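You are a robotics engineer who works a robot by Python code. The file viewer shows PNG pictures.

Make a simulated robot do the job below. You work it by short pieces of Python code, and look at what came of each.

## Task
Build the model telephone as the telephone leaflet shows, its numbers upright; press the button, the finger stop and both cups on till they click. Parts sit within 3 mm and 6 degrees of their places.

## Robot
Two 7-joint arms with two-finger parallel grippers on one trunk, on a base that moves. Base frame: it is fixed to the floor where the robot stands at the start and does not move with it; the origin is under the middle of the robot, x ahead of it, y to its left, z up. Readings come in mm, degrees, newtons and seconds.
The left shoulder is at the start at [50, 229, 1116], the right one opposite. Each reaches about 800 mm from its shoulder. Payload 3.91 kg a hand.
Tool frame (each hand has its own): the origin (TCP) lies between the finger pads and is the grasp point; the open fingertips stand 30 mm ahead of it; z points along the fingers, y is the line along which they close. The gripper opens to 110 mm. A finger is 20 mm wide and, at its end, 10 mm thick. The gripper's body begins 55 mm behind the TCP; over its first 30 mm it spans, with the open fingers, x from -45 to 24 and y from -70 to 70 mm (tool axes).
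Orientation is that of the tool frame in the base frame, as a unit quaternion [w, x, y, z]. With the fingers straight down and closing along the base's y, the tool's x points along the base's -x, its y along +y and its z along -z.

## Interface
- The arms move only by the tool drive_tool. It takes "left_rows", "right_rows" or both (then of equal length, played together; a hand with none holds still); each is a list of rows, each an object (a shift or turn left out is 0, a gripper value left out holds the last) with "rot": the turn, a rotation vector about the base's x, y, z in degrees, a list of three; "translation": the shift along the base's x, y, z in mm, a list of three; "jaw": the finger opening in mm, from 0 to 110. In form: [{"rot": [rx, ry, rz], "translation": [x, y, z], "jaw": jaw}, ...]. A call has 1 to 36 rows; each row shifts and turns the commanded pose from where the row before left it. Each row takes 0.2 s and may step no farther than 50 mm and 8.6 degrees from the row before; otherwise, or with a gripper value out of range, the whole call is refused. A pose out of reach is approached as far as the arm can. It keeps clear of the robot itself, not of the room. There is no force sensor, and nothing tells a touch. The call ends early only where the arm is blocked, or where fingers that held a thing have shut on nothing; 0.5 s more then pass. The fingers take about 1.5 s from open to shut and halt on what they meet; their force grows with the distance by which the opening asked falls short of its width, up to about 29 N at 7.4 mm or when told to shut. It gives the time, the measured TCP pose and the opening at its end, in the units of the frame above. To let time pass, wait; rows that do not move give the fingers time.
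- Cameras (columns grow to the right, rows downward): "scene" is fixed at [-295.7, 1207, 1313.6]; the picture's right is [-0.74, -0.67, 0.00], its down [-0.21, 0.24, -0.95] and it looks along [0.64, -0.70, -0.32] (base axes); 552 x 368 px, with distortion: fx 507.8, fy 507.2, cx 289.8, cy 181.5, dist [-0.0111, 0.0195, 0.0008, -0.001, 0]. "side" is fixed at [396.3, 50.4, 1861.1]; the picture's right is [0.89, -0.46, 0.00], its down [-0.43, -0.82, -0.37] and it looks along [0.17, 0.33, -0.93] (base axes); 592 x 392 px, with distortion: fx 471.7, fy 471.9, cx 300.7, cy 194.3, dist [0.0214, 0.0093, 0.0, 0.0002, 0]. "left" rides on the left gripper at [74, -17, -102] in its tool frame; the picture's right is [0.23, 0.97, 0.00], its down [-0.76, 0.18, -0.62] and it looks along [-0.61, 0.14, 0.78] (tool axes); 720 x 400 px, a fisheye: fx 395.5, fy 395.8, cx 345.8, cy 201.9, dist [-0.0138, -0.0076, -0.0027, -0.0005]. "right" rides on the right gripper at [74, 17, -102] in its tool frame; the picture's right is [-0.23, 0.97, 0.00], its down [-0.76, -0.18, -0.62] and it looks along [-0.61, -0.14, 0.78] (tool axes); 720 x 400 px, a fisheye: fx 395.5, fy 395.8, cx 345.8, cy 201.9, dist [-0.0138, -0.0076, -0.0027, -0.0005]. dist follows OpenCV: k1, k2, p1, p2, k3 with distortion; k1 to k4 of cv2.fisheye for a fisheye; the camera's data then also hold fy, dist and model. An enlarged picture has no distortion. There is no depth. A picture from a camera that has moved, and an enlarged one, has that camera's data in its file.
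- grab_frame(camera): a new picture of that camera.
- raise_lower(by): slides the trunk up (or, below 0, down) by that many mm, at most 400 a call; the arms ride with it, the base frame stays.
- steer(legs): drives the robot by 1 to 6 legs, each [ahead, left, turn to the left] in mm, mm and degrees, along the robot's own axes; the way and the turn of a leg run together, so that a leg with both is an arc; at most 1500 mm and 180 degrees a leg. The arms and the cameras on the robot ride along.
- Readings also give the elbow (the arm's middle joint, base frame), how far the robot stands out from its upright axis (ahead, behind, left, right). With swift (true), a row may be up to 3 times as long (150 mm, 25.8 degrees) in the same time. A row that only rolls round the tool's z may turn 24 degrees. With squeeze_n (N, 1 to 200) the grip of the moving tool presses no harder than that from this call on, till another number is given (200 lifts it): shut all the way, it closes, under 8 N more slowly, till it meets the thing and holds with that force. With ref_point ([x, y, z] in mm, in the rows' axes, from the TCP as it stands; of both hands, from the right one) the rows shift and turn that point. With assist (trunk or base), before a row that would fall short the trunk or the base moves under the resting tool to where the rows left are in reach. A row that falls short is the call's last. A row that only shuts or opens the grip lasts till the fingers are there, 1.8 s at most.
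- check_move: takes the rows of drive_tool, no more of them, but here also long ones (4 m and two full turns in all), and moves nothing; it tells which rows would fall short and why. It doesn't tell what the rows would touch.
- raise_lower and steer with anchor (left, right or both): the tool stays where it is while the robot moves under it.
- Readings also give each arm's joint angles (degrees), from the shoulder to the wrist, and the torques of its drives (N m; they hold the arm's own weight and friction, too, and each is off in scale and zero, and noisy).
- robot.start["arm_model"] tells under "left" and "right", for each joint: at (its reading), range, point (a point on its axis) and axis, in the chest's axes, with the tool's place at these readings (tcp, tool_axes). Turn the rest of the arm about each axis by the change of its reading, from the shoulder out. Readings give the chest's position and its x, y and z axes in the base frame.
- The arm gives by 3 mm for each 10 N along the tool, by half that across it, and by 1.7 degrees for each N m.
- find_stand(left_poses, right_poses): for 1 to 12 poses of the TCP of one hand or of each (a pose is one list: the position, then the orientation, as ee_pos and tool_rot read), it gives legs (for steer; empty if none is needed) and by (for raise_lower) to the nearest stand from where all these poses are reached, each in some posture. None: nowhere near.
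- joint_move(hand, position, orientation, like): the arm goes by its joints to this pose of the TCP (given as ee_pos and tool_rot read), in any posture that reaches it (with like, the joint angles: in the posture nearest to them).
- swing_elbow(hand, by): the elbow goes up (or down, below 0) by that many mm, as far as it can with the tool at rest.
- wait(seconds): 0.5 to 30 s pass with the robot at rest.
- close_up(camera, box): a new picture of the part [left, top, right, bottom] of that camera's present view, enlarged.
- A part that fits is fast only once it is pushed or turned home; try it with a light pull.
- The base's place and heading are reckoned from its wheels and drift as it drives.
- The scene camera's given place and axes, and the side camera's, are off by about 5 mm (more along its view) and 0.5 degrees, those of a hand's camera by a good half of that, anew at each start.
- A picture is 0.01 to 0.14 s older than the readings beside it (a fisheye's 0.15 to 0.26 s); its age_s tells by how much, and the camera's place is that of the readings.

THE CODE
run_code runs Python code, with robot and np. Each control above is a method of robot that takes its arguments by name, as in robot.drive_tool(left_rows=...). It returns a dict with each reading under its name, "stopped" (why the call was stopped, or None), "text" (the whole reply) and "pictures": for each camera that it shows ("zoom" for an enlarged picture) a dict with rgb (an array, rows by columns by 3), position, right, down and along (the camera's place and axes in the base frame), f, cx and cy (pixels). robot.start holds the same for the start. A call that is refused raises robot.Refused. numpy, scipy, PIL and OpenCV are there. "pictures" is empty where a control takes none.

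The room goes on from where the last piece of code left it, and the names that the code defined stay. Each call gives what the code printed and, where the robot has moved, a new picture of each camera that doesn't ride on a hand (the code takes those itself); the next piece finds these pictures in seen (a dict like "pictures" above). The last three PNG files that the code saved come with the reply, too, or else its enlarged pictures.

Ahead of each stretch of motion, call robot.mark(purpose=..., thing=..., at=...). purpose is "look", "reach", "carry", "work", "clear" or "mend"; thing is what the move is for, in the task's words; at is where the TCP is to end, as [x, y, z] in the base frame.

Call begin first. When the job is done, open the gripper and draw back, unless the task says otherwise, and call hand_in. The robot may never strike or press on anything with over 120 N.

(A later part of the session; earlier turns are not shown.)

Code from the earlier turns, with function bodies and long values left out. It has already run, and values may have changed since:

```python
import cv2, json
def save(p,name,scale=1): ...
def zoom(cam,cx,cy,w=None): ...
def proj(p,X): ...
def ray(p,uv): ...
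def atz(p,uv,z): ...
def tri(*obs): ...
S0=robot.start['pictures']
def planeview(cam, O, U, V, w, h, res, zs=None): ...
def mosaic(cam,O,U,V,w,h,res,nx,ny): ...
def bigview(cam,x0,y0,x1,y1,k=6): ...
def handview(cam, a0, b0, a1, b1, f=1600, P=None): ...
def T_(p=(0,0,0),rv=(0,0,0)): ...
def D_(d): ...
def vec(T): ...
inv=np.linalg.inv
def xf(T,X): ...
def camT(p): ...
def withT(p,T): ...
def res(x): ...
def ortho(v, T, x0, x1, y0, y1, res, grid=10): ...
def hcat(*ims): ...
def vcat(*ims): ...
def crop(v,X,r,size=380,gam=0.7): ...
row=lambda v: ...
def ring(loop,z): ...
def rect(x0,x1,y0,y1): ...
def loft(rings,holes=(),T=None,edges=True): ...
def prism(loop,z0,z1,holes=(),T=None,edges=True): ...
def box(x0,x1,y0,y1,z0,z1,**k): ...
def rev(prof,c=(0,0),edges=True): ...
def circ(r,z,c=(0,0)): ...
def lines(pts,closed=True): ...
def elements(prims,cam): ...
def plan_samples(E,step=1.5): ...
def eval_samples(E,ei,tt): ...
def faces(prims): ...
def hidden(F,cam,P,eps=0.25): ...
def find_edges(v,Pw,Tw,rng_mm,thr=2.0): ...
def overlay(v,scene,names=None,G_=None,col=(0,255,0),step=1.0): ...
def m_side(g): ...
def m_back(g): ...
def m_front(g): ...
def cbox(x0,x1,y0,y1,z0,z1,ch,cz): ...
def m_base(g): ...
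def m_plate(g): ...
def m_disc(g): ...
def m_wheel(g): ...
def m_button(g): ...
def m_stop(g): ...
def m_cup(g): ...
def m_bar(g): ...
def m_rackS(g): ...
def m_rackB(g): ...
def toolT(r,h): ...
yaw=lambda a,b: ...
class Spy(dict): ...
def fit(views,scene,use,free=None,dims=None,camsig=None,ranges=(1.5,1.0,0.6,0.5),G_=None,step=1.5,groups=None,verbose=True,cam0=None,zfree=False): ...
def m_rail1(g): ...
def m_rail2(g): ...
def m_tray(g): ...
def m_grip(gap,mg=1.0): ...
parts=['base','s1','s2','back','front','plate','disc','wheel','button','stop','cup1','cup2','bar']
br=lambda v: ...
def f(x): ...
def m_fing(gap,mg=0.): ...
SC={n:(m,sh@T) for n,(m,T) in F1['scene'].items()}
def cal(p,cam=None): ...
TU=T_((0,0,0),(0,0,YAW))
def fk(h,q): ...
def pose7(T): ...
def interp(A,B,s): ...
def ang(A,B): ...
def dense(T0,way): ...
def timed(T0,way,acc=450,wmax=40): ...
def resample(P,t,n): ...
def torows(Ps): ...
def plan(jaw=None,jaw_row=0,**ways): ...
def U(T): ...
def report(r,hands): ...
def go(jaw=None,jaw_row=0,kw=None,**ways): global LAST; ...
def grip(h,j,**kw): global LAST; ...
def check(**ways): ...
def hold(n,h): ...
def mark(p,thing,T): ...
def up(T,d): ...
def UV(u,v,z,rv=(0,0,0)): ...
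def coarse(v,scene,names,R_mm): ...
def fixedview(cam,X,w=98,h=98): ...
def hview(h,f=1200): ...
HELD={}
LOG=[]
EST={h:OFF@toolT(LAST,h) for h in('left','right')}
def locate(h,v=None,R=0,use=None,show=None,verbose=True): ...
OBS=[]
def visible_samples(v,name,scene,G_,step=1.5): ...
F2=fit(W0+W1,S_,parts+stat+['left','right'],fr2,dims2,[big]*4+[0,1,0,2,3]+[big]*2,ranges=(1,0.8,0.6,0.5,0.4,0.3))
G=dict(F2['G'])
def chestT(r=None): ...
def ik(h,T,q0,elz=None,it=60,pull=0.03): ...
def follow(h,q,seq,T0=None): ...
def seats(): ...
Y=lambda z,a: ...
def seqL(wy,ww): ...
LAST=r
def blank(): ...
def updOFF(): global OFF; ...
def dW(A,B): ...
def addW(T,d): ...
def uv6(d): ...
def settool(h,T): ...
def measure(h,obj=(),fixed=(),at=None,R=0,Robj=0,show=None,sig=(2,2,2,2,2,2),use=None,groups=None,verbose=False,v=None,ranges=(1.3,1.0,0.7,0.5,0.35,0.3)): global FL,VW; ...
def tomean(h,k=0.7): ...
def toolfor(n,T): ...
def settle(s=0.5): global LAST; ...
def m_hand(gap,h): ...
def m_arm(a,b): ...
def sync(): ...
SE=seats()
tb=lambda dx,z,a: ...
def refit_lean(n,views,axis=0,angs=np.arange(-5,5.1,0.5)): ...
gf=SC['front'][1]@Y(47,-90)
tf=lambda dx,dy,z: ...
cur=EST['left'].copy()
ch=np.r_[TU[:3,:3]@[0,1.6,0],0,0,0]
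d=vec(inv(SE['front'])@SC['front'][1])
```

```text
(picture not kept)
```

```python
go(left=[(tf(0,0.5,10),15,1),(tf(0,0.3,-0.4),18)]);settle()
measure('left',{'front':(.3,.3,.3,.3,.3,.3),'s1':(.5,.5,.1,1,.1,.3),'s2':(.5,.5,.1,1,.1,.3),'base':(.5,.5,0,0,0,.3)},['scene','side'],at=xf(SC['front'][1],[30,0,25]),R=2,show='a.png')
SE=seats();print('to seat',[vec(inv(SE[n])@SC[n][1]) for n in('front','s1','s2')])
```

```text
rows 5
left t=56.2 read(uv) [551.09 125.85 859.61  -0.18  -0.36 -89.99] read-aim(tool) [ 1.77  1.45 -0.65 -0.11  0.13 -0.1 ] gap 2.8 q [  89.   19. -101.  108.   85.  -79.   -1.] stopped: None
left true [550.2  123.7  859.43  -0.15  -0.33 -89.93] miss [ 0.56 -0.37  0.45  0.17 -0.11  0.16] ERR [-3.27 -4.3   1.34  0.05  0.02  0.02] sd [0.23 0.31 0.12]
   front uv [550.2  121.82 813.31   0.3    0.06   0.1 ] sd [0.14 0.19 0.16 0.23 0.26 0.11] hits ['41/55', '46/47', '11/11']
     in hand [  1.64  -0.09 -46.13   0.34   0.61  90.03]
   s1 uv [600.1  166.92 813.35  -3.81  -0.04  -0.46] sd [0.11 0.18 0.09 0.19 0.09 0.12] hits ['57/152', '53/280', '3/36']
   s2 uv [600.05  76.72 813.23  -0.11   0.05  -0.1 ] sd [0.07 0.1  0.06 0.08 0.06 0.05] hits ['124/132', '279/286']
   base uv [597.8  121.98 807.2    0.     0.     0.07] sd [0.04 0.05 0.   0.   0.   0.04] hits ['215/256', '207/254', '196/239']
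to seat [array([ 0.3 , -0.09,  0.1 ,  0.3 ,  0.06,  0.03]), array([-0.27, -0.06,  0.15, -3.81, -0.04, -0.53]), array([-0.43, -0.25,  0.03, -0.11,  0.05, -0.17])]
at 57 s; pictures: scene, side, a.png
```

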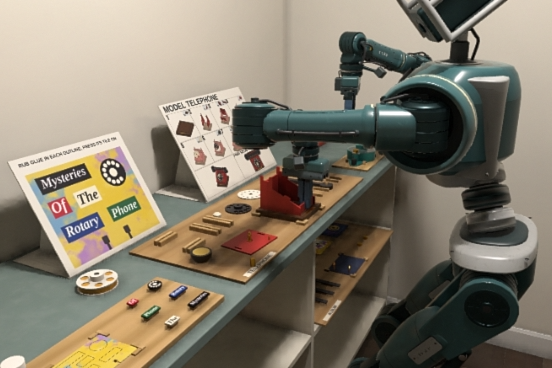

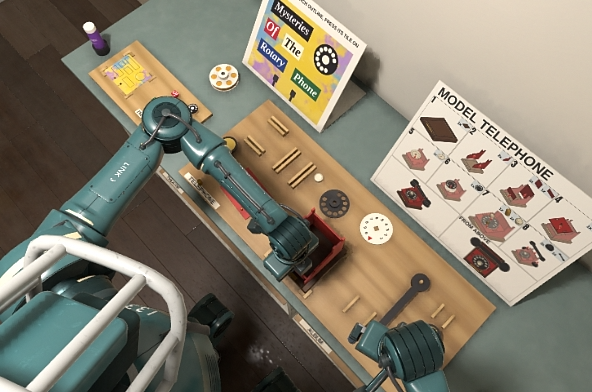

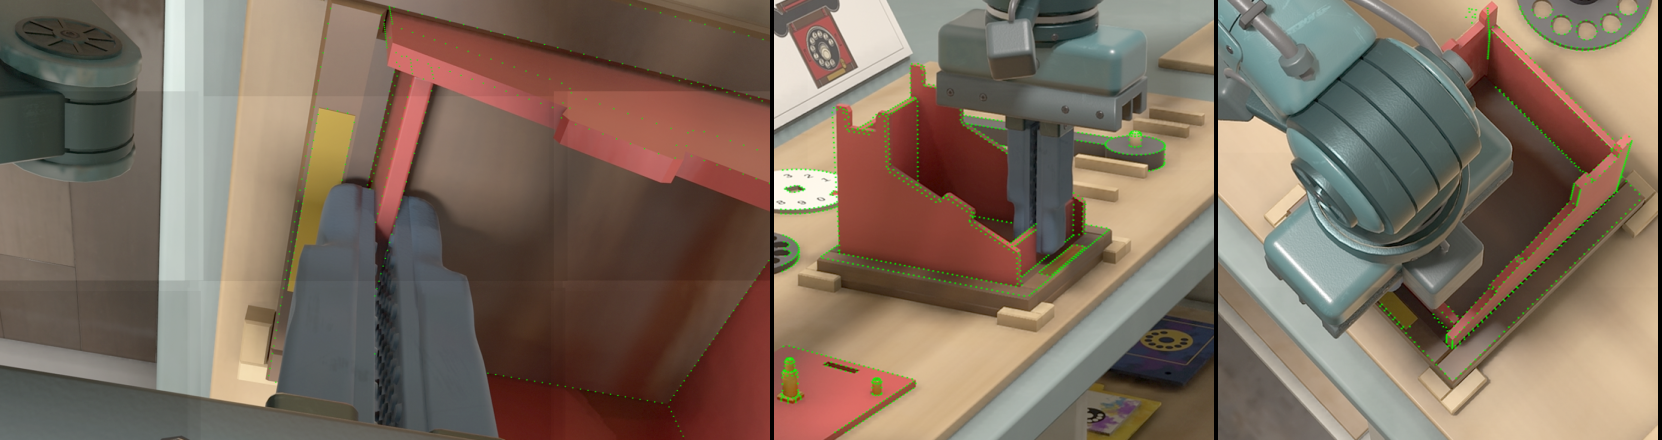

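```python
cur=EST['left'].copy();mark('clear','front wall',up(cur,50))
HELD.pop('front');grip('left',24)
SC['s1']=(m_side,SE['s1'].copy())
measure('left',{'front':(.3,.3,.3,.3,1,.3),'s1':(.5,.5,.1,1,.1,.3),'s2':(.5,.5,.1,1,.1,.3),'base':(.5,.5,0,0,0,.3),'back':(.3,.3,.3,.3,1,.3)},['scene','side'],at=xf(SC['front'][1],[30,0,25]),R=2,show='a.png')
SE=seats();print('to seat',[vec(inv(SE[n])@SC[n][1]) for n in('front','s1','s2','back')])
```

```text
left t=57.6 read(uv) [551.98 127.15 858.31  -0.16  -0.23 -89.99] read-aim(tool) [3.45 1.78 1.1  0.06 0.05 0.06] gap 24.3 q [  89.   19. -101.  108.   85.  -79.   -1.] stopped: None
left true [550.23 123.84 858.38  -0.18  -0.31 -90.  ] miss [ 0.03  0.14 -1.05 -0.01  0.03 -0.08] ERR [-3.24 -4.16  0.29  0.05  0.05 -0.06] sd [0.16 0.19 0.1 ]
   front uv [550.21 121.74 813.43   0.12   0.08  -0.  ] sd [0.14 0.17 0.11 0.19 0.27 0.07] hits ['98/99', '51/56', '11/12']
   s1 uv [600.85 166.82 813.23   0.05   0.05   0.06] sd [0.07 0.11 0.05 0.09 0.05 0.06] hits ['152/158', '257/280', '36/36']
   s2 uv [600.08  76.72 813.24  -0.1    0.05  -0.1 ] sd [0.06 0.1  0.05 0.08 0.05 0.05] hits ['36/50', '117/130', '280/286']
   base uv [597.86 122.01 807.2    0.     0.     0.05] sd [0.04 0.05 0.   0.   0.   0.04] hits ['262/305', '179/228', '177/231']
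   back uv [655.12 121.39 813.3    0.08   0.07  -0.35] sd [0.19 0.16 0.09 0.18 0.15 0.13] hits ['21/24', '69/71', '64/101']
to seat [array([ 0.25, -0.23,  0.23,  0.12,  0.08, -0.06]), array([ 0.41, -0.19,  0.02,  0.05,  0.05,  0.  ]), array([-0.45, -0.29,  0.03, -0.1 ,  0.05, -0.15]), array([ 0.15, -0.67,  0.1 ,  0.08,  0.07, -0.4 ])]
at 58 s; pictures: scene, side, a.png
```

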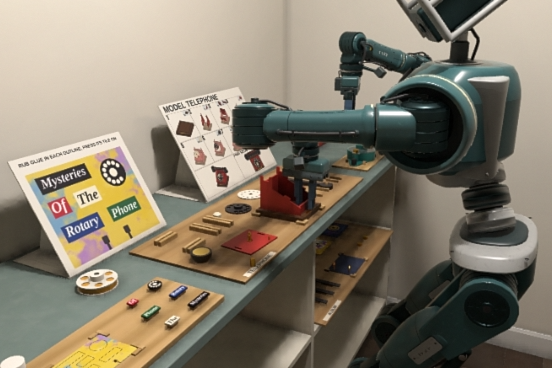

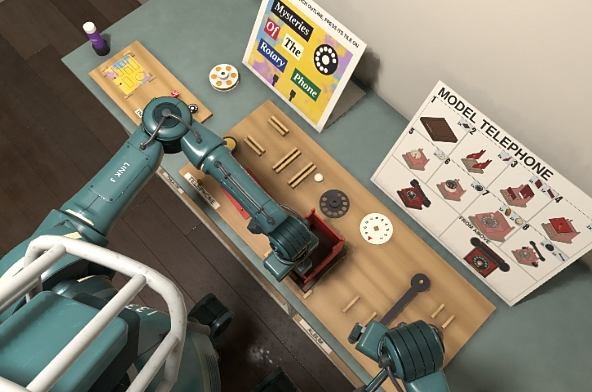

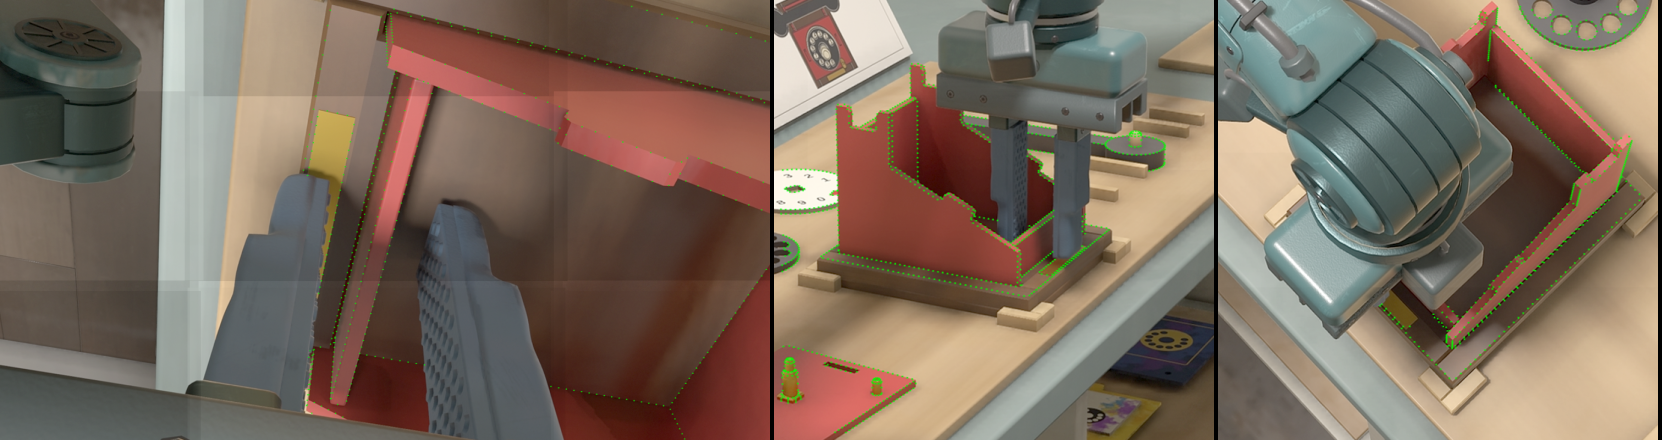

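```python
cur=EST['left'].copy()
gp=SC['plate'][1]@Y(38,0);mark('reach','dial plate',gp);tomean('left',0.5)
w1=up(cur,70);w2=up(gp,70)
c=check(left=[w1,w2,gp,up(gp,90),SE['plate']@Y(38+50,0),SE['plate']@Y(38,0)])
go(left=[(w1,120,28),(w2,190,40),(gp,70)]);settle()
measure('left',{'plate':(.1,.1,0,0,0,.1)},['scene','side'],R=2)
print('grasp off',vec(inv(gp)@EST['left']))
save(hcat(*[crop(VW[0],xf(SC['plate'][1],[0,s*45,2]),16,400)['rgb'] for s in(-1,1)],crop(VW[0],xf(SC['plate'][1],[0,0,10]),22,400)['rgb']),'a.png')
```

```text
every row is in reach
rows 18
left t=61.7 read(uv) [597.41 333.52 843.91  -0.21   0.15  -5.78] read-aim(tool) [-1.35  2.2   1.29  0.22  0.13 -0.07] gap 24.3 q [  89.   52. -104.  111.   84.  -77.   53.] stopped: None
left true [596.64 331.61 844.38  -0.12  -0.03  -5.82] miss [ 0.8   0.14 -0.82 -0.12 -0.02  0.03] ERR [-2.15 -3.98 -0.39 -0.08  0.03 -0.02] sd [0.3  0.35 0.28]
   plate uv [595.96 331.42 807.2    0.     0.    -5.82] sd [0.08 0.08 0.   0.   0.   0.09] hits ['8/377', '31/347', '25/264']
grasp off [-0.78  0.22  0.82  0.12 -0.03 -0.03]
at 62 s; pictures: scene, side, z.png, a.png
```

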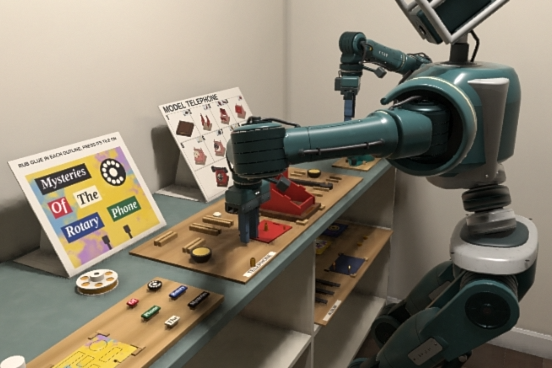

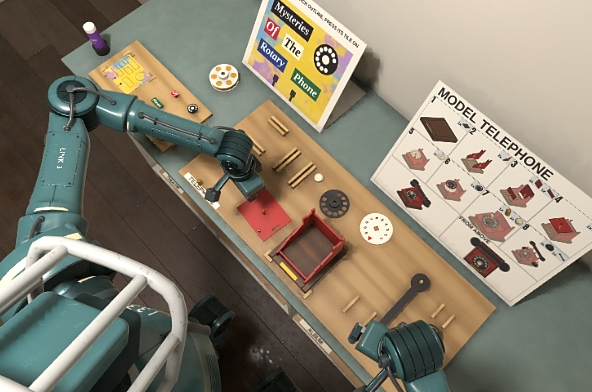

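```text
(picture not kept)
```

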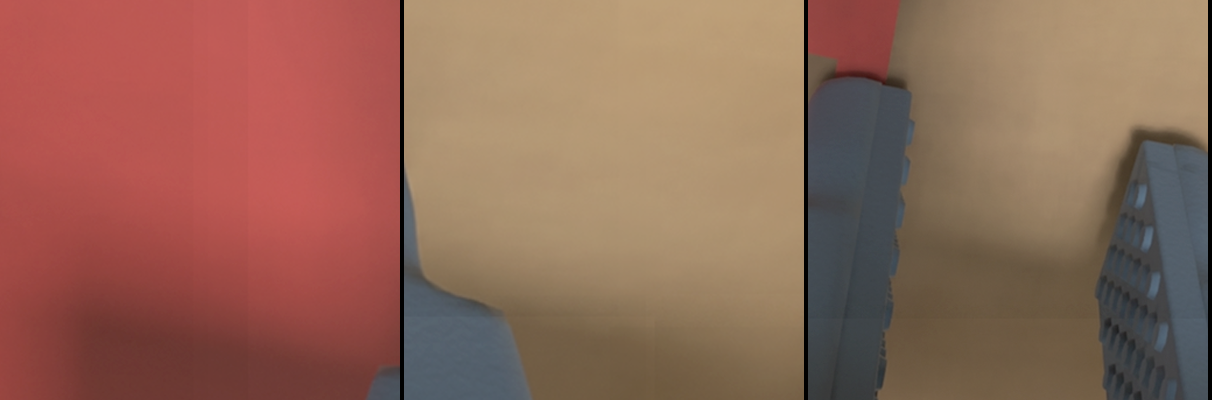

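```python
def survey():
    global SV
    SV=[cal(bigview('scene',120,155,370,290)),cal(bigview('side',170,90,480,370))];return SV
survey()
S0s=cal(S0['side'],'side')
cs_=[atz(S0s,p,G['Z']+4) for p in[(236.5,207),(263,241.5),(291.5,222)]]
ctr=(cs_[0]+cs_[2])/2;a=yaw(cs_[1],cs_[2]);old_plate=SC['plate'][1].copy()
SC['plate']=(m_plate,T_((ctr[0],ctr[1],G['Z']),(0,0,a)))
F=fit(SV+[VW[0]],SC,['plate'],{'plate':(5,5,0,0,0,5)},ranges=(3,2,1.5,1,.6,.4));SC['plate']=F['scene']['plate']
print(vec(inv(TU)@SC['plate'][1]),'was',vec(inv(TU)@old_plate))
F=fit(SV,SC,parts,ranges=(0.6,))
# the carry's planned path
E0=EST['left'].copy();c0_=OBS[-6][2];print(U(c0_))
Hf=inv(c0_)@F2['scene']['front'][1];tf_=lambda dx,dy,z:SE['front']@T_((dx,dy,z))@inv(Hf)
P,t=timed(c0_,[(up(c0_,16),50),(up(c0_,75),130,45),(tf_(0,110,62),190,50),(tf_(0,1.1,60),150,16),(tf_(0,1.1,38),50)])
print(np.array([xf(inv(TU),(T@Hf)[:3,3])-[0,0,G['Z']] for T in resample(P,t,16)]).round(0).tolist())
save(hcat(overlay(SV[0],SC,parts,step=3)[100:700,300:1300],cv2.resize(overlay(SV[1],SC,parts,step=3)[200:1300,50:1250],None,fx=.545,fy=.545,interpolation=cv2.INTER_AREA)),'a.png')
```

```text
v0 scene plate:309/355/0.06
 v1 side plate:378/430/0.11
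 v2 left plate:224/248/0.12
[590.26 263.2  807.2    0.     0.    -5.43] was [595.96 331.42 807.2    0.     0.    -5.82]
 v0 scene base:202/261/0.07 s1:166/191/0.07 s2:125/155/0.04 back:7/12/0.09 front:91/93/0.03 plate:310/355/0.06 wheel:32/40/0.06 button:68/80/0.05 stop:50/63/0.09 cup1:212/261/0.06 cup2:183/266/0.12 bar:184/214/0.04
 v1 side base:404/506/0.14 s1:254/262/0.05 s2:276/286/0.05 back:77/117/0.10 front:97/100/0.20 plate:377/430/0.11 disc:171/185/0.04 wheel:410/461/0.04 button:99/104/0.02 stop:57/69/0.10 bar:246/274/0.09
[692.52 413.71 853.19   0.06  -0.26 -89.82]
[[693.0, 412.0, 0.0], [693.0, 412.0, 8.0], [693.0, 412.0, 18.0], [693.0, 412.0, 38.0], [689.0, 407.0, 63.0], [671.0, 384.0, 74.0], [648.0, 356.0, 73.0], [626.0, 328.0, 72.0], [603.0, 299.0, 71.0], [581.0, 271.0, 70.0], [563.0, 242.0, 69.0], [553.0, 211.0, 68.0], [550.0, 182.0, 67.0], [550.0, 153.0, 67.0], [550.0, 129.0, 63.0], [550.0, 123.0, 51.0], [550.0, 123.0, 44.0]]
at 62 s; pictures: a.png
```

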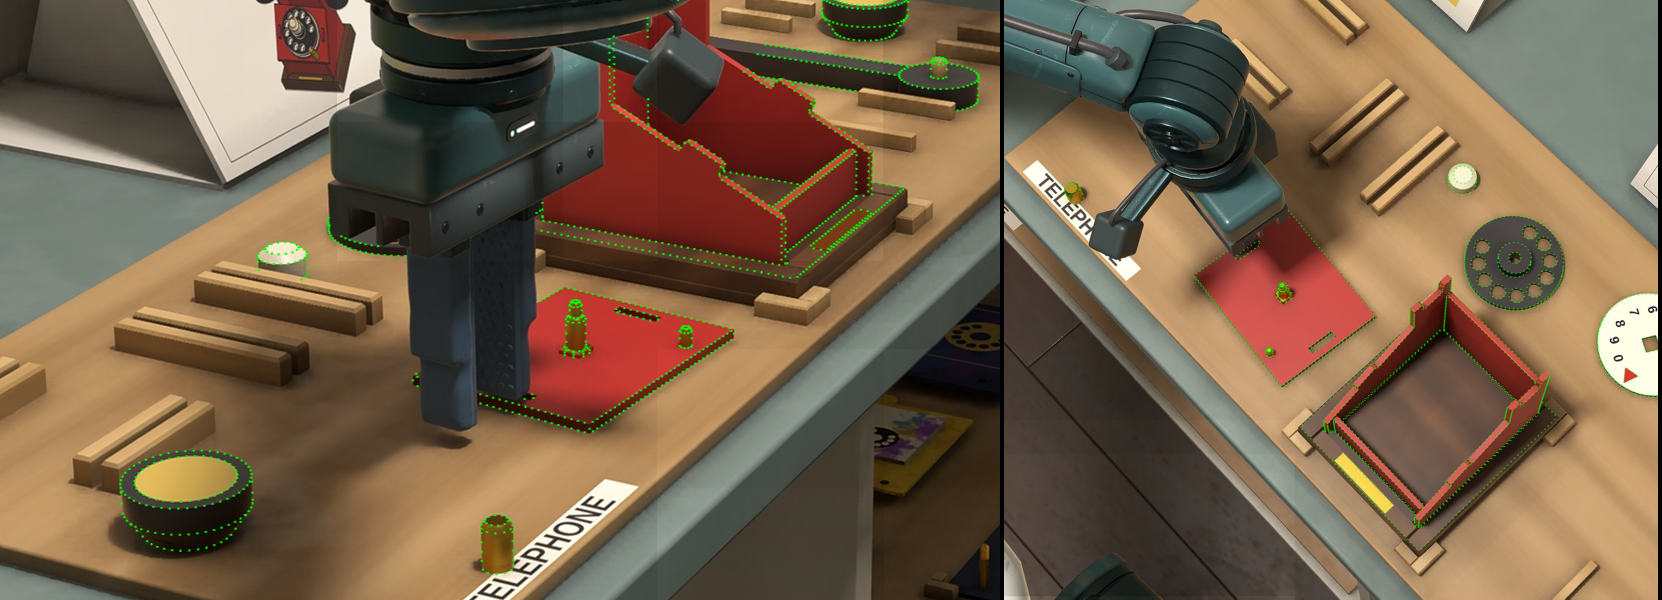

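```python
measure('left',{'plate':(.3,.3,0,0,0,.3)},v=[VW[0]]+SV)
cur=EST['left'].copy();gp=SC['plate'][1]@Y(38.3,0);mark('mend','dial plate',gp)
go(left=[(up(cur,38),90,14),(up(gp,38),120,14),(gp,60)]);settle()
measure('left',{'plate':(.3,.3,0,0,0,.3)},['scene','side'],R=2)
print('grasp off',vec(inv(gp)@EST['left']))
save(hcat(*[crop(VW[0],xf(SC['plate'][1],[0,s*45,2]),16,400)['rgb'] for s in(-1,1)],crop(VW[0],xf(SC['plate'][1],[0,0,10]),22,400)['rgb']),'a.png')
```

```text
left true [596.65 331.72 844.19  -0.07  -0.02  -5.86] miss [ 0.01  0.11 -0.19  0.05  0.01 -0.04] ERR [-2.14 -3.87 -0.58 -0.03  0.04 -0.06] sd [0.1  0.19 0.04]
   plate uv [590.19 263.33 807.2    0.     0.    -5.44] sd [0.03 0.03 0.   0.   0.   0.03] hits ['231/248', '303/355', '377/430']
rows 9
left t=64.3 read(uv) [590.56 265.37 845.01   0.     0.    -5.44] read-aim(tool) [-0.18  2.07  0.49  0.    0.    0.  ] gap 24.3 q [  89.   42. -103.  111.   84.  -78.   64.] stopped: None
left true [589.51 263.47 845.47   0.06  -0.02  -5.38] miss [-0.68  0.15 -0.03  0.05 -0.02  0.06] ERR [-2.83 -3.72 -0.61  0.02  0.02  0.  ] sd [0.11 0.17 0.05]
   plate uv [590.17 263.22 807.2    0.     0.    -5.43] sd [0.04 0.03 0.   0.   0.   0.03] hits ['366/382', '308/337', '233/258']
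grasp off [ 0.69  0.08  0.03 -0.06 -0.02 -0.06]
at 65 s; pictures: scene, side, z.png, a.png
```

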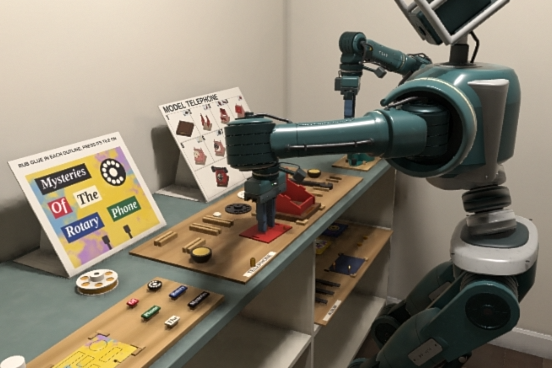

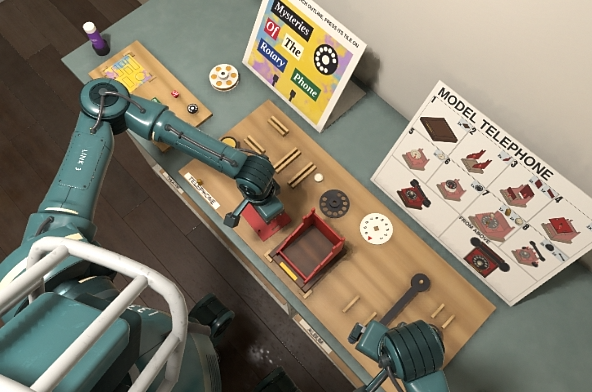

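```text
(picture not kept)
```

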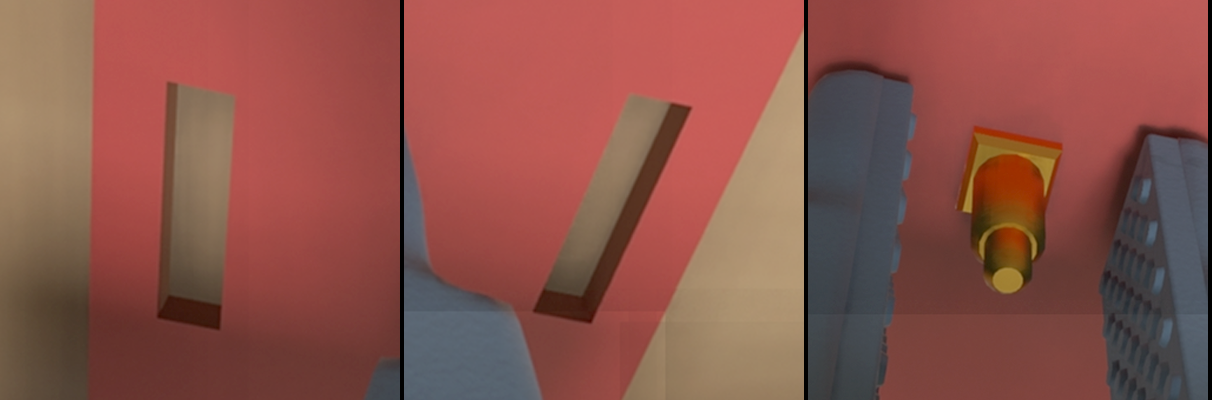

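```python
grip('left',0);hold('plate','left')
measure('left',['plate'],['scene','side'])
def plate_seat():
    a=xf(SC['s1'][1],[-57.5+G['tabc']*np.cos(np.radians(25))-4*np.sin(np.radians(25)),0,G['wF']+G['tabc']*np.sin(np.radians(25))+4*np.cos(np.radians(25))])
    b=xf(SC['s2'][1],xf(inv(SC['s1'][1]),a))
    y=(a-b)/np.linalg.norm(a-b);z=seats()['plate'][:3,2];x=np.cross(y,z);x/=np.linalg.norm(x);y=np.cross(z,x)
    T=np.eye(4);T[:3,:3]=np.c_[x,y,z];T[:3,3]=(a+b)/2-4*z;return T,np.linalg.norm(a-b)
PS,sp=plate_seat();print(vec(inv(SE['plate'])@PS),sp)
tp=lambda x,y,z:toolfor('plate',PS@T_((x,y,z)))
cur=EST['left'].copy();mark('carry','dial plate',tp(0,0,0))
way=[(up(cur,28),70,14),(tp(0,132,34),130,25),(tp(0,0,32),150,14),(tp(0,0,9.5),40)]
_,Ps=plan(left=way)
cor=np.array([(x,y,0) for x in(-42,42) for y in(-53,53)])
for T in Ps['left'][::2]:print(np.round(xf(inv(TU)@T@HELD['plate'][1],cor)[[0,2]]-[0,0,G['Z']]).tolist())
```

```text
left t=65.6 read(uv) [590.66 265.34 845.21   0.     0.    -5.44] read-aim(tool) [-0.97  1.97  0.26  0.06  0.02  0.06] gap 6.8 q [  89.   42. -103.  111.   84.  -78.   64.] stopped: None
left true [589.52 263.47 845.64   0.04  -0.05  -5.39] miss [ 0.02 -0.    0.17 -0.02 -0.03 -0.01] ERR [-2.81 -3.73 -0.44  0.01 -0.01 -0.01] sd [0.13 0.19 0.05]
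   plate uv [590.17 263.38 807.23  -0.01  -0.01  -5.43] sd [0.05 0.04 0.04 0.04 0.05 0.03] hits ['330/346', '306/322', '237/258']
     in hand [  0.63  -0.05 -38.41  -0.05   0.04  -0.04]
[ 0.04 -0.19  0.03 -0.   -0.   -0.49] 89.9092089037734
[[543.0, 215.0, 0.0], [627.0, 207.0, 0.0]]
[[543.0, 214.0, 24.0], [626.0, 206.0, 25.0]]
[[535.0, 207.0, 49.0], [616.0, 203.0, 70.0]]
[[530.0, 172.0, 67.0], [606.0, 171.0, 103.0]]
[[530.0, 115.0, 66.0], [606.0, 114.0, 102.0]]
[[533.0, 70.0, 59.0], [609.0, 70.0, 94.0]]
[[540.0, 69.0, 45.0], [616.0, 68.0, 80.0]]
at 66 s; pictures: scene, side, z.png
```

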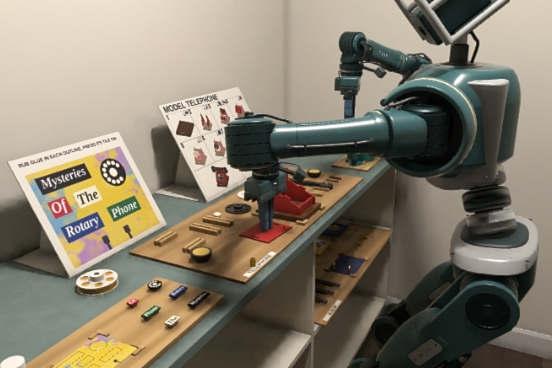

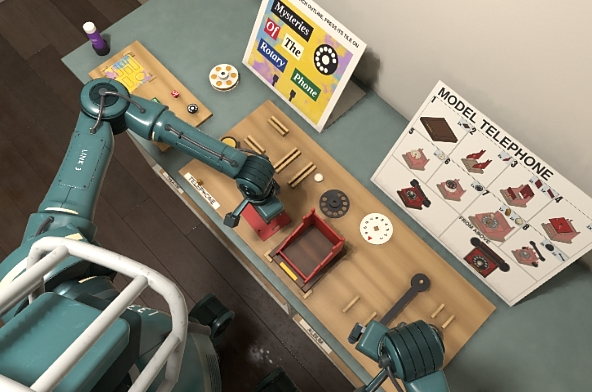

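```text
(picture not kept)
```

```python
way=[(up(cur,28),60,14),(tp(0,132,34),100,25),(tp(0,0,32),120,14),(tp(0,0,10.5),35)]
go(left=way);settle()
W_=(.2,.2,.1,.5,.1,.2)
measure('left',{'plate':(1,1,1,2,2,1),'s1':W_,'s2':W_},['scene','side'],at=xf(PS,[0,0,-10]),R=3,show='a.png',verbose=True)
PS,sp=plate_seat();print('to seat',vec(inv(PS)@SC['plate'][1]),sp)
```

```text
rows 14
left t=68.8 read(uv) [562.66 123.77 907.01   0.15 -24.63  -0.57] read-aim(tool) [-2.37  1.98 -0.62  0.05  0.4   0.19] gap 6.8 q [  93.   18. -100.  121.   64.  -86.  104.] stopped: None
 v0 left base:15/15/0.07 s1:41/41/0.01 s2:56/60/0.02 back:37/39/0.17 front:26/38/0.18 plate:330/356/0.03 disc:44/45/0.02 button:44/55/0.04 bar:81/84/0.03 tray:29/29/0.02 rail0:17/17/0.06
 v1 scene base:185/257/0.13 s1:239/270/0.04 s2:106/133/0.03 back:58/61/0.06 front:58/60/0.06 plate:282/304/0.07 disc:89/89/0.08 wheel:106/118/0.12 cup2:124/185/0.13 bar:146/176/0.04 tray:11/48/0.53 rail0:22/27/0.04 rail1:50/68/0.19 rail2:22/31/0.16 rail3:16/19/0.07 rail4:34/54/0.10 rail5:29/44/0.12
 v2 side base:151/210/0.09 s1:113/114/0.02 s2:147/161/0.03 back:77/117/0.07 plate:169/217/0.09 wheel:221/250/0.05 tray:0/3/0.45
left true [561.42 121.98 907.     0.15 -24.66  -0.52] miss [ 0.65  0.17  1.56  0.02  0.38 -0.14] ERR [-2.16 -3.56  1.12  0.03  0.37 -0.15] sd [0.07 0.07 0.05]
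   plate uv [578.02 121.98 872.31   0.07 -24.63  -0.58] sd [0.03 0.04 0.04 0.04 0.06 0.03] hits ['330/356', '282/304', '169/217']
     in hand [  0.61  -0.02 -38.46  -0.09   0.03  -0.04]
   s1 uv [600.85 166.84 813.25   0.06   0.06   0.07] sd [0.06 0.11 0.05 0.1  0.05 0.08] hits ['41/41', '239/270', '113/114']
   s2 uv [600.09  76.71 813.22  -0.08   0.03  -0.07] sd [0.08 0.09 0.06 0.07 0.06 0.07] hits ['56/60', '106/133', '147/161']
to seat [ 0.99  0.21 11.59 -0.08  0.37 -0.12] 89.95462926491884
at 69 s; pictures: scene, side, a.png
```

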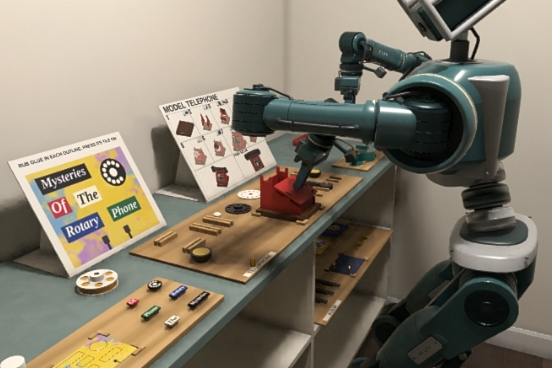

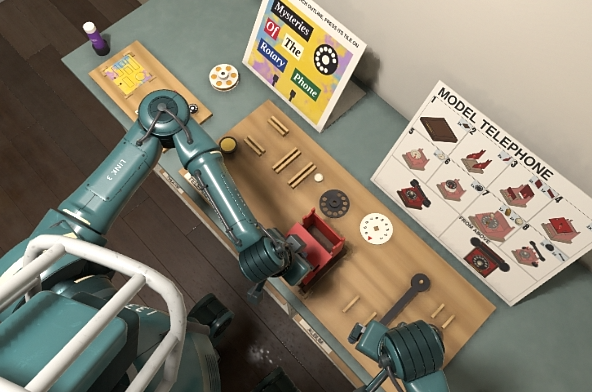

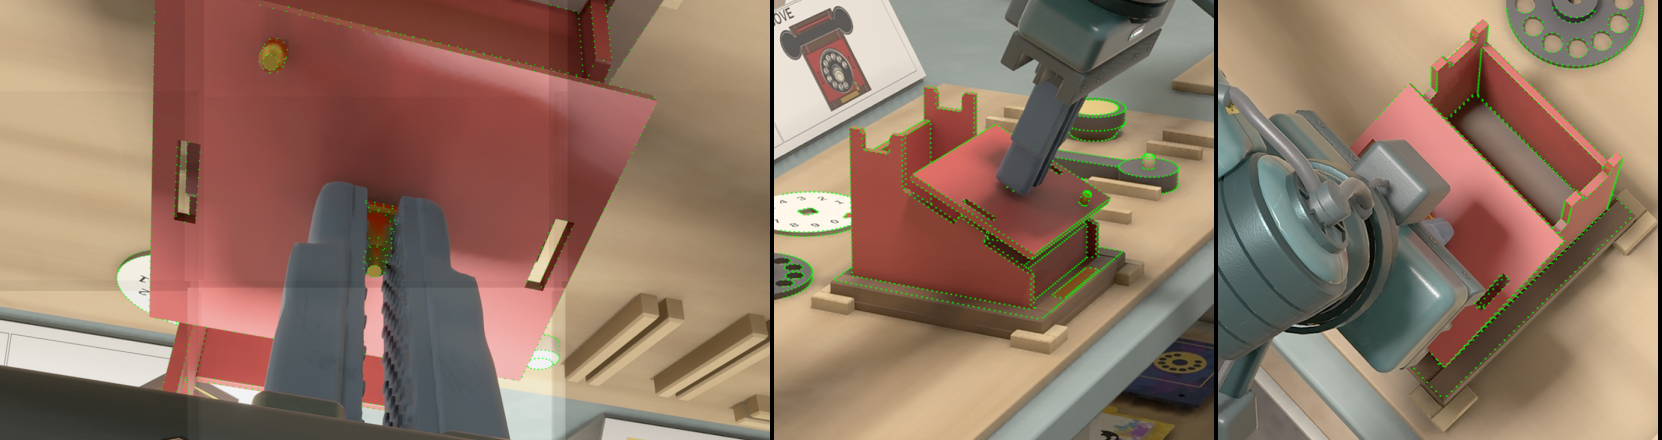

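```python
go(left=[(tp(0.2,0.05,7.3),10)]);settle()
measure('left',{'plate':(.3,.3,.3,.3,.3,.3),'s1':W_,'s2':W_},['scene','side'],at=xf(PS,[0,0,-10]),R=1.5)
PS,sp=plate_seat();print('to seat',vec(inv(PS)@SC['plate'][1]),sp)
```

```text
rows 3
left t=70.4 read(uv) [562.62 123.99 902.01   0.35 -24.88  -0.57] read-aim(tool) [-0.    2.22  0.74 -0.11  0.15  0.21] gap 6.8 q [  93.   18. -101.  121.   63.  -86.  105.] stopped: None
left true [562.03 121.47 902.51   0.35 -25.09  -0.58] miss [-0.26 -0.31 -0.16  0.19 -0.06 -0.15] ERR [-2.42 -3.87  0.96  0.21  0.31 -0.3 ] sd [0.07 0.07 0.05]
   plate uv [578.91 121.59 867.92   0.28 -25.05  -0.64] sd [0.03 0.04 0.04 0.04 0.06 0.03] hits ['330/352', '282/305', '179/216']
     in hand [  0.61  -0.02 -38.48  -0.08   0.05  -0.04]
   s1 uv [600.85 166.86 813.26   0.08   0.06   0.08] sd [0.07 0.11 0.05 0.1  0.05 0.08] hits ['44/46', '211/251', '114/114']
   s2 uv [600.11  76.72 813.21  -0.08   0.02  -0.08] sd [0.08 0.09 0.06 0.07 0.06 0.06] hits ['49/56', '108/133', '155/174']
to seat [-0.07 -0.2   7.24  0.11 -0.05 -0.22] 89.94563957786258
at 71 s; pictures: scene, side, z.png
```

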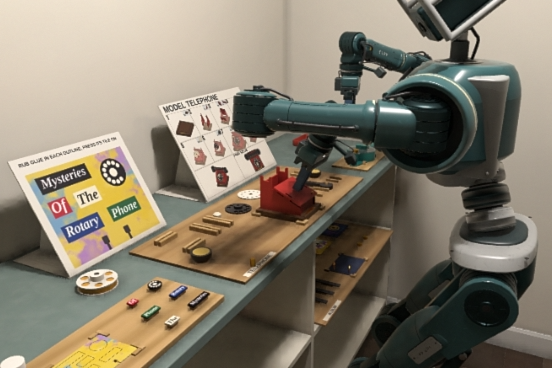

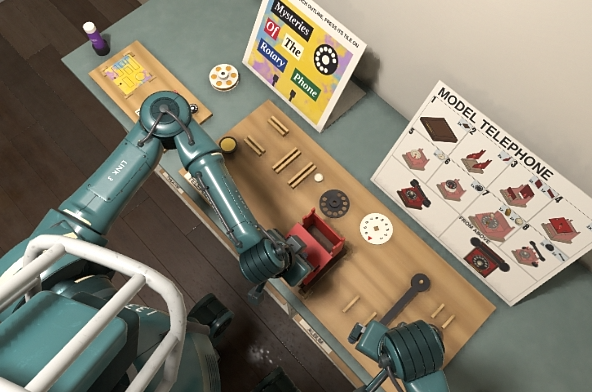

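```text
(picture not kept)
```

```python
def shift(h,T,d):
    return T_(T[:3,:3]@np.array(d,float))@EST[h]
go(left=[(shift('left',PS,(0.05,0.15,-7.3)),10)]);settle()
measure('left',{'plate':(.5,.5,1,.5,.5,.5),'s1':W_,'s2':W_},['scene','side'],at=xf(PS,[0,0,-10]),R=3,show='a.png')
PS,sp=plate_seat();print('to seat',vec(inv(PS)@SC['plate'][1]),sp,LAST['left_joint torques'],LOG[-2]['left_joint torques'])
```

```text
rows 4
left t=72.0 read(uv) [567.54 123.   895.71   0.35 -24.88  -0.57] read-aim(tool) [-2.05  1.4   1.2  -0.    0.21 -0.01] gap 6.8 q [  92.   18. -101.  120.   62.  -86.  104.] stopped: None
left true [564.99 121.43 896.27   0.32 -25.09  -0.59] miss [-0.17 -0.19  0.35 -0.03  0.   -0.02] ERR [-2.59 -4.06  1.31  0.18  0.31 -0.32] sd [0.07 0.07 0.05]
   plate uv [581.85 121.52 861.7    0.27 -25.07  -0.62] sd [0.03 0.04 0.05 0.04 0.06 0.03] hits ['289/314', '263/286', '160/196']
     in hand [  0.61  -0.03 -38.46  -0.06   0.03  -0.02]
   s1 uv [600.92 166.84 813.25   0.07   0.05   0.05] sd [0.07 0.11 0.05 0.1  0.05 0.08] hits ['52/58', '162/190', '113/114']
   s2 uv [600.07  76.7  813.23  -0.16   0.04  -0.09] sd [0.07 0.09 0.06 0.07 0.05 0.05] hits ['54/57', '132/146', '187/192']
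to seat [-0.05 -0.3   0.36  0.1  -0.07 -0.16] 89.88342611278024 [12.48, -0.71, 5.67, 0.75, -0.47, 0.03, 0.06] [11.99, -0.16, 5.53, 0.95, -0.59, 0.15, 0.07]
at 72 s; pictures: scene, side, a.png
```

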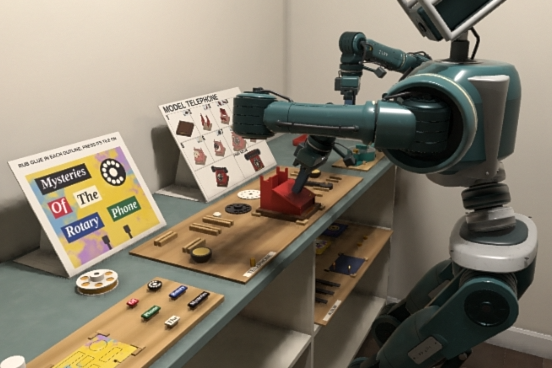

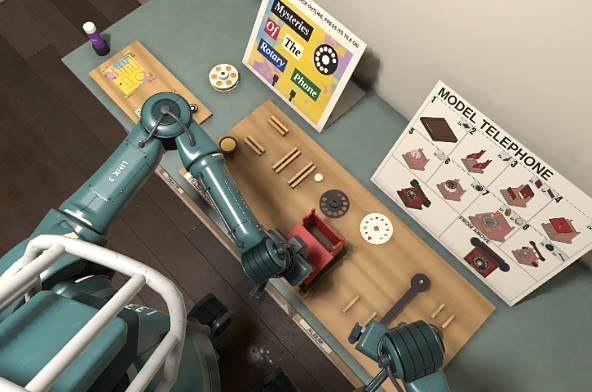

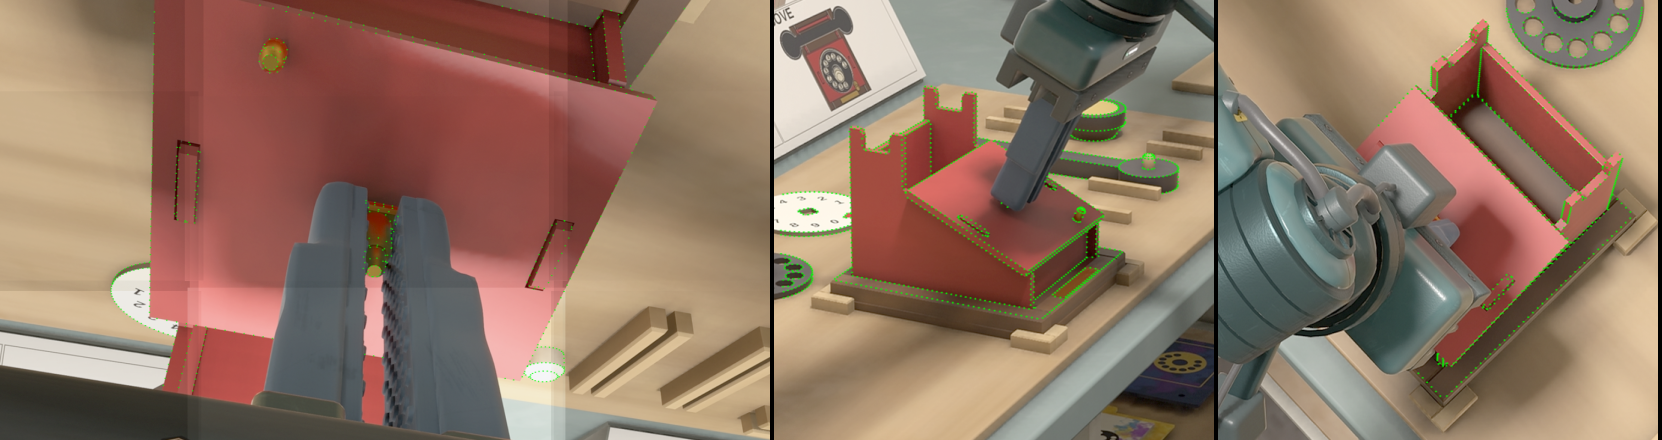

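```python
cur=EST['left'].copy();wait_l=UV(660,340,985,(0,0,-60));mark('clear','dial plate',wait_l)
HELD.pop('plate');grip('left',42)
measure('left',{'plate':(.5,.5,.5,.5,.5,.5),'s1':W_,'s2':W_},['scene','side'],at=xf(PS,[0,0,-10]),R=1)
print('to seat',vec(inv(SE['plate'])@SC['plate'][1]))
def verify(names=None):
    survey();F=fit(SV,SC,names or [n for n in parts if n not in HELD],ranges=(0.6,))
verify()
def seqR(dy):
    P_=SC['plate'][1]
    return [('disc',SC['disc'][1]@Y(31,dy)),('via',UV(600,30,950,(0,0,dy))),('disc put',P_@Y(35,dy))]
follow('right',LAST['right_joint angles'],seqR(45),EST['right']);
follow('right',LAST['right_joint angles'],seqR(90),EST['right']);
```

```text
left t=73.2 read(uv) [567.63 122.97 895.71   0.34 -25.01  -0.1 ] read-aim(tool) [-2.14  1.56  1.63 -0.12  0.09 -0.47] gap 41.7 q [  92.   18. -101.  120.   62.  -86.  105.] stopped: None
left true [565.1  121.38 896.31   0.45 -25.11  -0.04] miss [ 0.11 -0.05  0.04  0.01 -0.01  0.57] ERR [-2.48 -4.11  1.36  0.2   0.3   0.25] sd [0.07 0.07 0.06]
   plate uv [581.76 121.58 861.27  -0.13 -25.08  -0.49] sd [0.03 0.04 0.05 0.05 0.06 0.03] hits ['306/331', '266/295', '163/197']
   s1 uv [600.95 166.8  813.24   0.06   0.03   0.07] sd [0.07 0.11 0.06 0.1  0.05 0.08] hits ['49/52', '165/190', '112/114']
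   s2 uv [600.09  76.68 813.26  -0.11   0.07  -0.1 ] sd [0.07 0.09 0.06 0.08 0.05 0.05] hits ['27/28', '128/140', '184/191']
to seat [-0.25 -0.42  0.04 -0.26 -0.08 -0.5 ]
 v0 scene base:170/252/0.14 s1:175/190/0.05 s2:123/140/0.05 back:59/62/0.04 front:11/11/0.12 plate:264/285/0.08 disc:134/138/0.07 wheel:374/428/0.07 button:66/80/0.05 stop:48/63/0.09 cup1:210/261/0.06 cup2:91/146/0.17 bar:153/183/0.04
 v1 side base:111/177/0.09 s1:113/114/0.04 s2:184/191/0.04 back:89/118/0.10 plate:162/195/0.09 disc:171/185/0.04 wheel:411/461/0.04 button:99/104/0.02 cup1:190/222/0.03 bar:245/274/0.09
disc         [  84.    9.  -97.   55.  -90.   80. -148.] err 0.0 elbow [ 539. -147. 1081.]
via          [ 100.   30.  -97.  106.  -82.   85. -149.] err 0.0 elbow [ 507. -255. 1162.]
disc put     [ 102.   10. -111.  116. -112.   76. -113.] err 0.0 elbow [ 535. -153. 1176.]
disc         [  84.    9.  -97.   55.  -90.   80. -171.] err 0.0 elbow [ 539. -147. 1082.]
via          [  93.   30.  -90.  106.  -87.   91. -171.] err 0.0 elbow [ 510. -257. 1133.]
disc put     [ 110.    7. -117.  116. -108.   68. -155.] err 0.0 elbow [ 526. -135. 1214.]
at 73 s; pictures: scene, side, z.png
```

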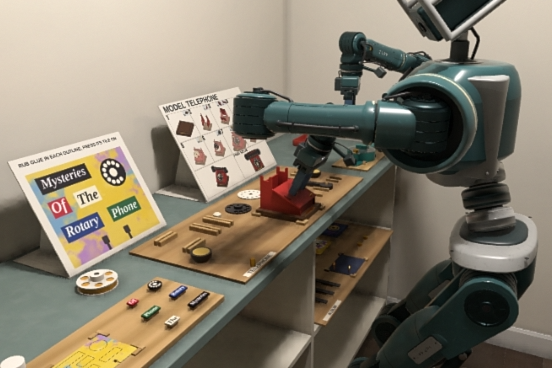

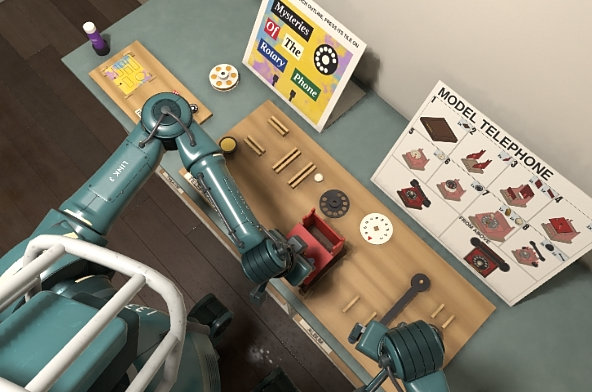

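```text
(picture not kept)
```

```python
measure('right',R=4,verbose=True)
gd=SC['disc'][1]@Y(30.4,45);wait_l=UV(690,350,990,(0,0,-100))
cur=EST['left'].copy();l1=cur@T_((0,0,-62))
lw=[(l1,90,28),(wait_l,180)];rw=[(up(gd,120),190,50),(up(gd,9),80)]
c=check(left=[l1,wait_l,wait_l,wait_l,wait_l,wait_l],right=[up(gd,120),gd,up(gd,110),UV(600,-10,960,(0,0,35)),SC['plate'][1]@Y(90,45),SC['plate'][1]@Y(35,45)])
assert 'every row' in c['text']
mark('reach','number disc',gd)
go(jaw={'right':94},left=lw,right=rw);settle()
measure('right',{'disc':(.3,.3,0,0,0,.3)},['scene','side'],R=4,show='a.png',verbose=True)
print('grasp off',vec(inv(gd)@EST['right']))
```

```text
v0 right base:145/173/0.05 s2:64/80/0.07 back:28/45/0.09 plate:163/171/0.08 disc:108/112/0.04 button:30/38/0.05 cup2:202/220/0.02 bar:408/468/0.06 tray:9/46/0.12 rail0:68/68/0.08 rail1:68/68/0.09 rail2:54/54/0.03 rail3:53/54/0.04 rail4:54/54/0.03 rail5:54/54/0.03
right true [ 527.94 -131.6  1040.52    0.13   -0.12   14.77] miss [-2.06 -1.6   0.52  0.14 -0.1  -0.23] ERR [-2.06 -1.6   0.52  0.14 -0.1  -0.23] sd [0.12 0.13 0.05]
every row is in reach
rows 18
left t=77.3 read(uv) [ 690.42  352.42  989.01   -0.28   -0.09 -100.24] read-aim(tool) [ 2.46 -0.01  0.99  0.09 -0.24  0.24] gap 41.7 q [101.  44. -94.  87.  98. -94. -58.] stopped: None
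right t=77.3 read(uv) [757.52  57.41 845.81   0.03   0.23  15.8 ] read-aim(tool) [-3.33  0.79  0.79 -0.06  0.22 -0.35] gap 94.0 q [  80.    9.  -88.   55.  -98.   85. -149.] stopped: None
 v0 right disc:168/172/0.02 wheel:295/299/0.05 tray:12/12/0.05
 v1 scene base:67/82/0.03 s1:135/162/0.05 s2:97/106/0.03 back:59/62/0.03 plate:185/212/0.06 disc:110/112/0.04 wheel:374/428/0.08 button:65/80/0.06 bar:12/14/0.05 tray:18/29/0.09 rail2:17/34/0.13 rail3:7/15/0.09
 v2 side base:51/72/0.11 s2:133/138/0.04 back:21/41/0.30 plate:17/31/0.16 disc:44/44/0.06 wheel:301/342/0.06 tray:3/3/0.18
right true [754.77  54.88 846.11  -0.03   0.23  15.67] miss [ 0.25 -0.88 -0.49 -0.06  0.22  0.22] ERR [-1.81 -2.48  0.02  0.08  0.12 -0.01] sd [0.18 0.23 0.08]
   disc uv [754.45  55.81 807.2    0.     0.   -29.57] sd [0.06 0.05 0.   0.   0.   0.13] hits ['168/172', '110/112', '44/44']
grasp off [-0.01 -0.91 -8.51  0.    0.23 -0.22]
at 78 s; pictures: scene, side, z.png, a.png
```

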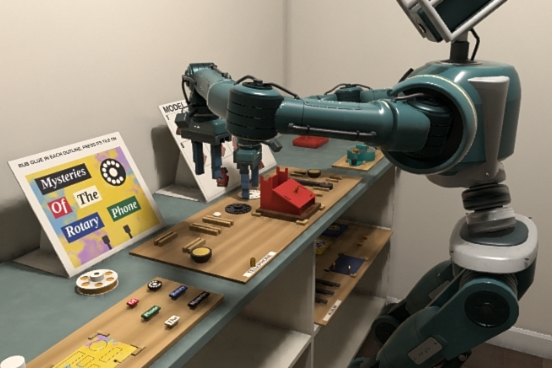

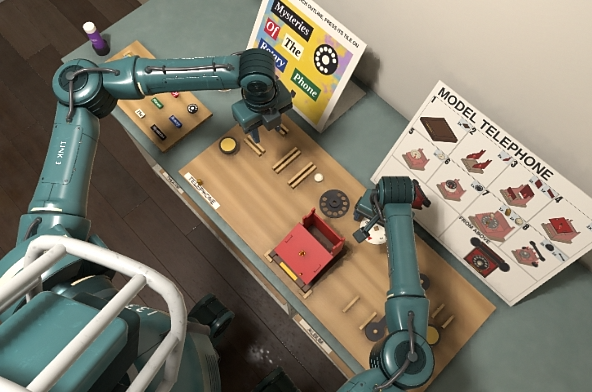

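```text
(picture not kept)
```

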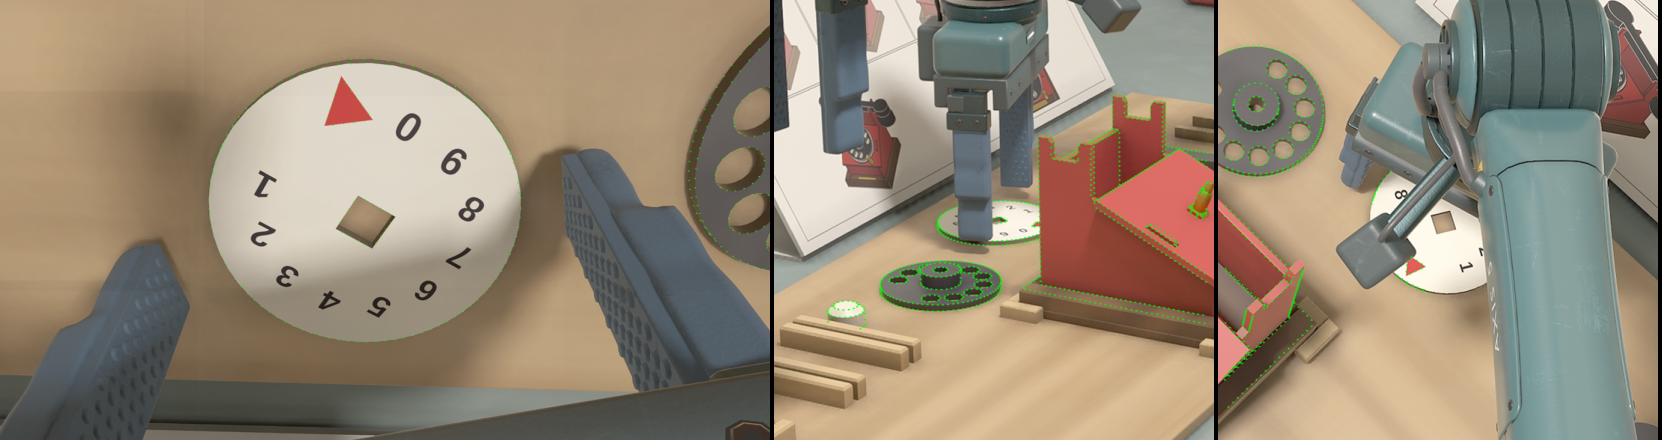

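```python
im=ortho(VW[0],SC['disc'][1]@T_((0,0,3),(0,0,-90)),-40,40,-40,40,8,grid=0)
g_=cv2.cvtColor(im,cv2.COLOR_RGB2GRAY);yy,xx=np.mgrid[:640,:640];rr=np.hypot(xx-320,yy-320)/8
n_,lab,st,cen=cv2.connectedComponentsWithStats(((g_<120)&(rr>15)&(rr<36)).astype(np.uint8))
for s_ in st[1:]:
    if s_[4]>80:
        x=(s_[0]+s_[2]/2-.5-320)/8;y=(320-(s_[1]+s_[3]/2-.5))/8;print('(%.1f, %.1f)'%(np.hypot(x,y),np.degrees(np.arctan2(y,x))%360),end=' ')
print()
go(left=[(gd,20)]);settle()
measure('right',{'disc':(.1,.1,0,0,0,.1)},['scene','side'],R=2)
print('grasp off',vec(inv(gd)@EST['right']),LAST['right_joint torques'])
save(im,'a.png',0.6)
```

```text
(25.9, 99.6) (25.9, 69.7) (25.9, 129.9) (26.0, 39.5) (25.9, 159.8) (26.2, 9.5) (25.9, 189.8) (26.0, 220.0) (27.9, 308.6) (26.1, 250.0) (26.1, 279.8) 
rows 86
left t=91.2 read(uv) [737.45 148.88 884.51  -2.49  -1.98 -19.55] read-aim(tool) [ -8.36  94.31 -46.91   2.76  -1.64  35.  ] gap 41.7 q [ 90.  12. -98.  65.  94. -80.  33.] stopped: None
right true [752.7   54.84 847.38   2.21   1.61  14.64] miss [-2.07 -0.04  1.27  2.03  1.67 -1.03] ERR [-3.88 -2.52  1.29  2.11  1.79 -1.04] sd [0.46 0.6  0.28]
   disc uv [754.46  55.81 807.2    0.     0.   -29.57] sd [0.07 0.07 0.   0.   0.   0.1 ] hits ['20/150', '98/101', '8/33']
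grasp off [ 2.   -0.4  -9.77 -2.4   1.3   0.81] [18.26, -12.45, 8.44, 9.6, 2.36, -0.13, -0.22]
at 92 s; pictures: scene, side, z.png, a.png
```

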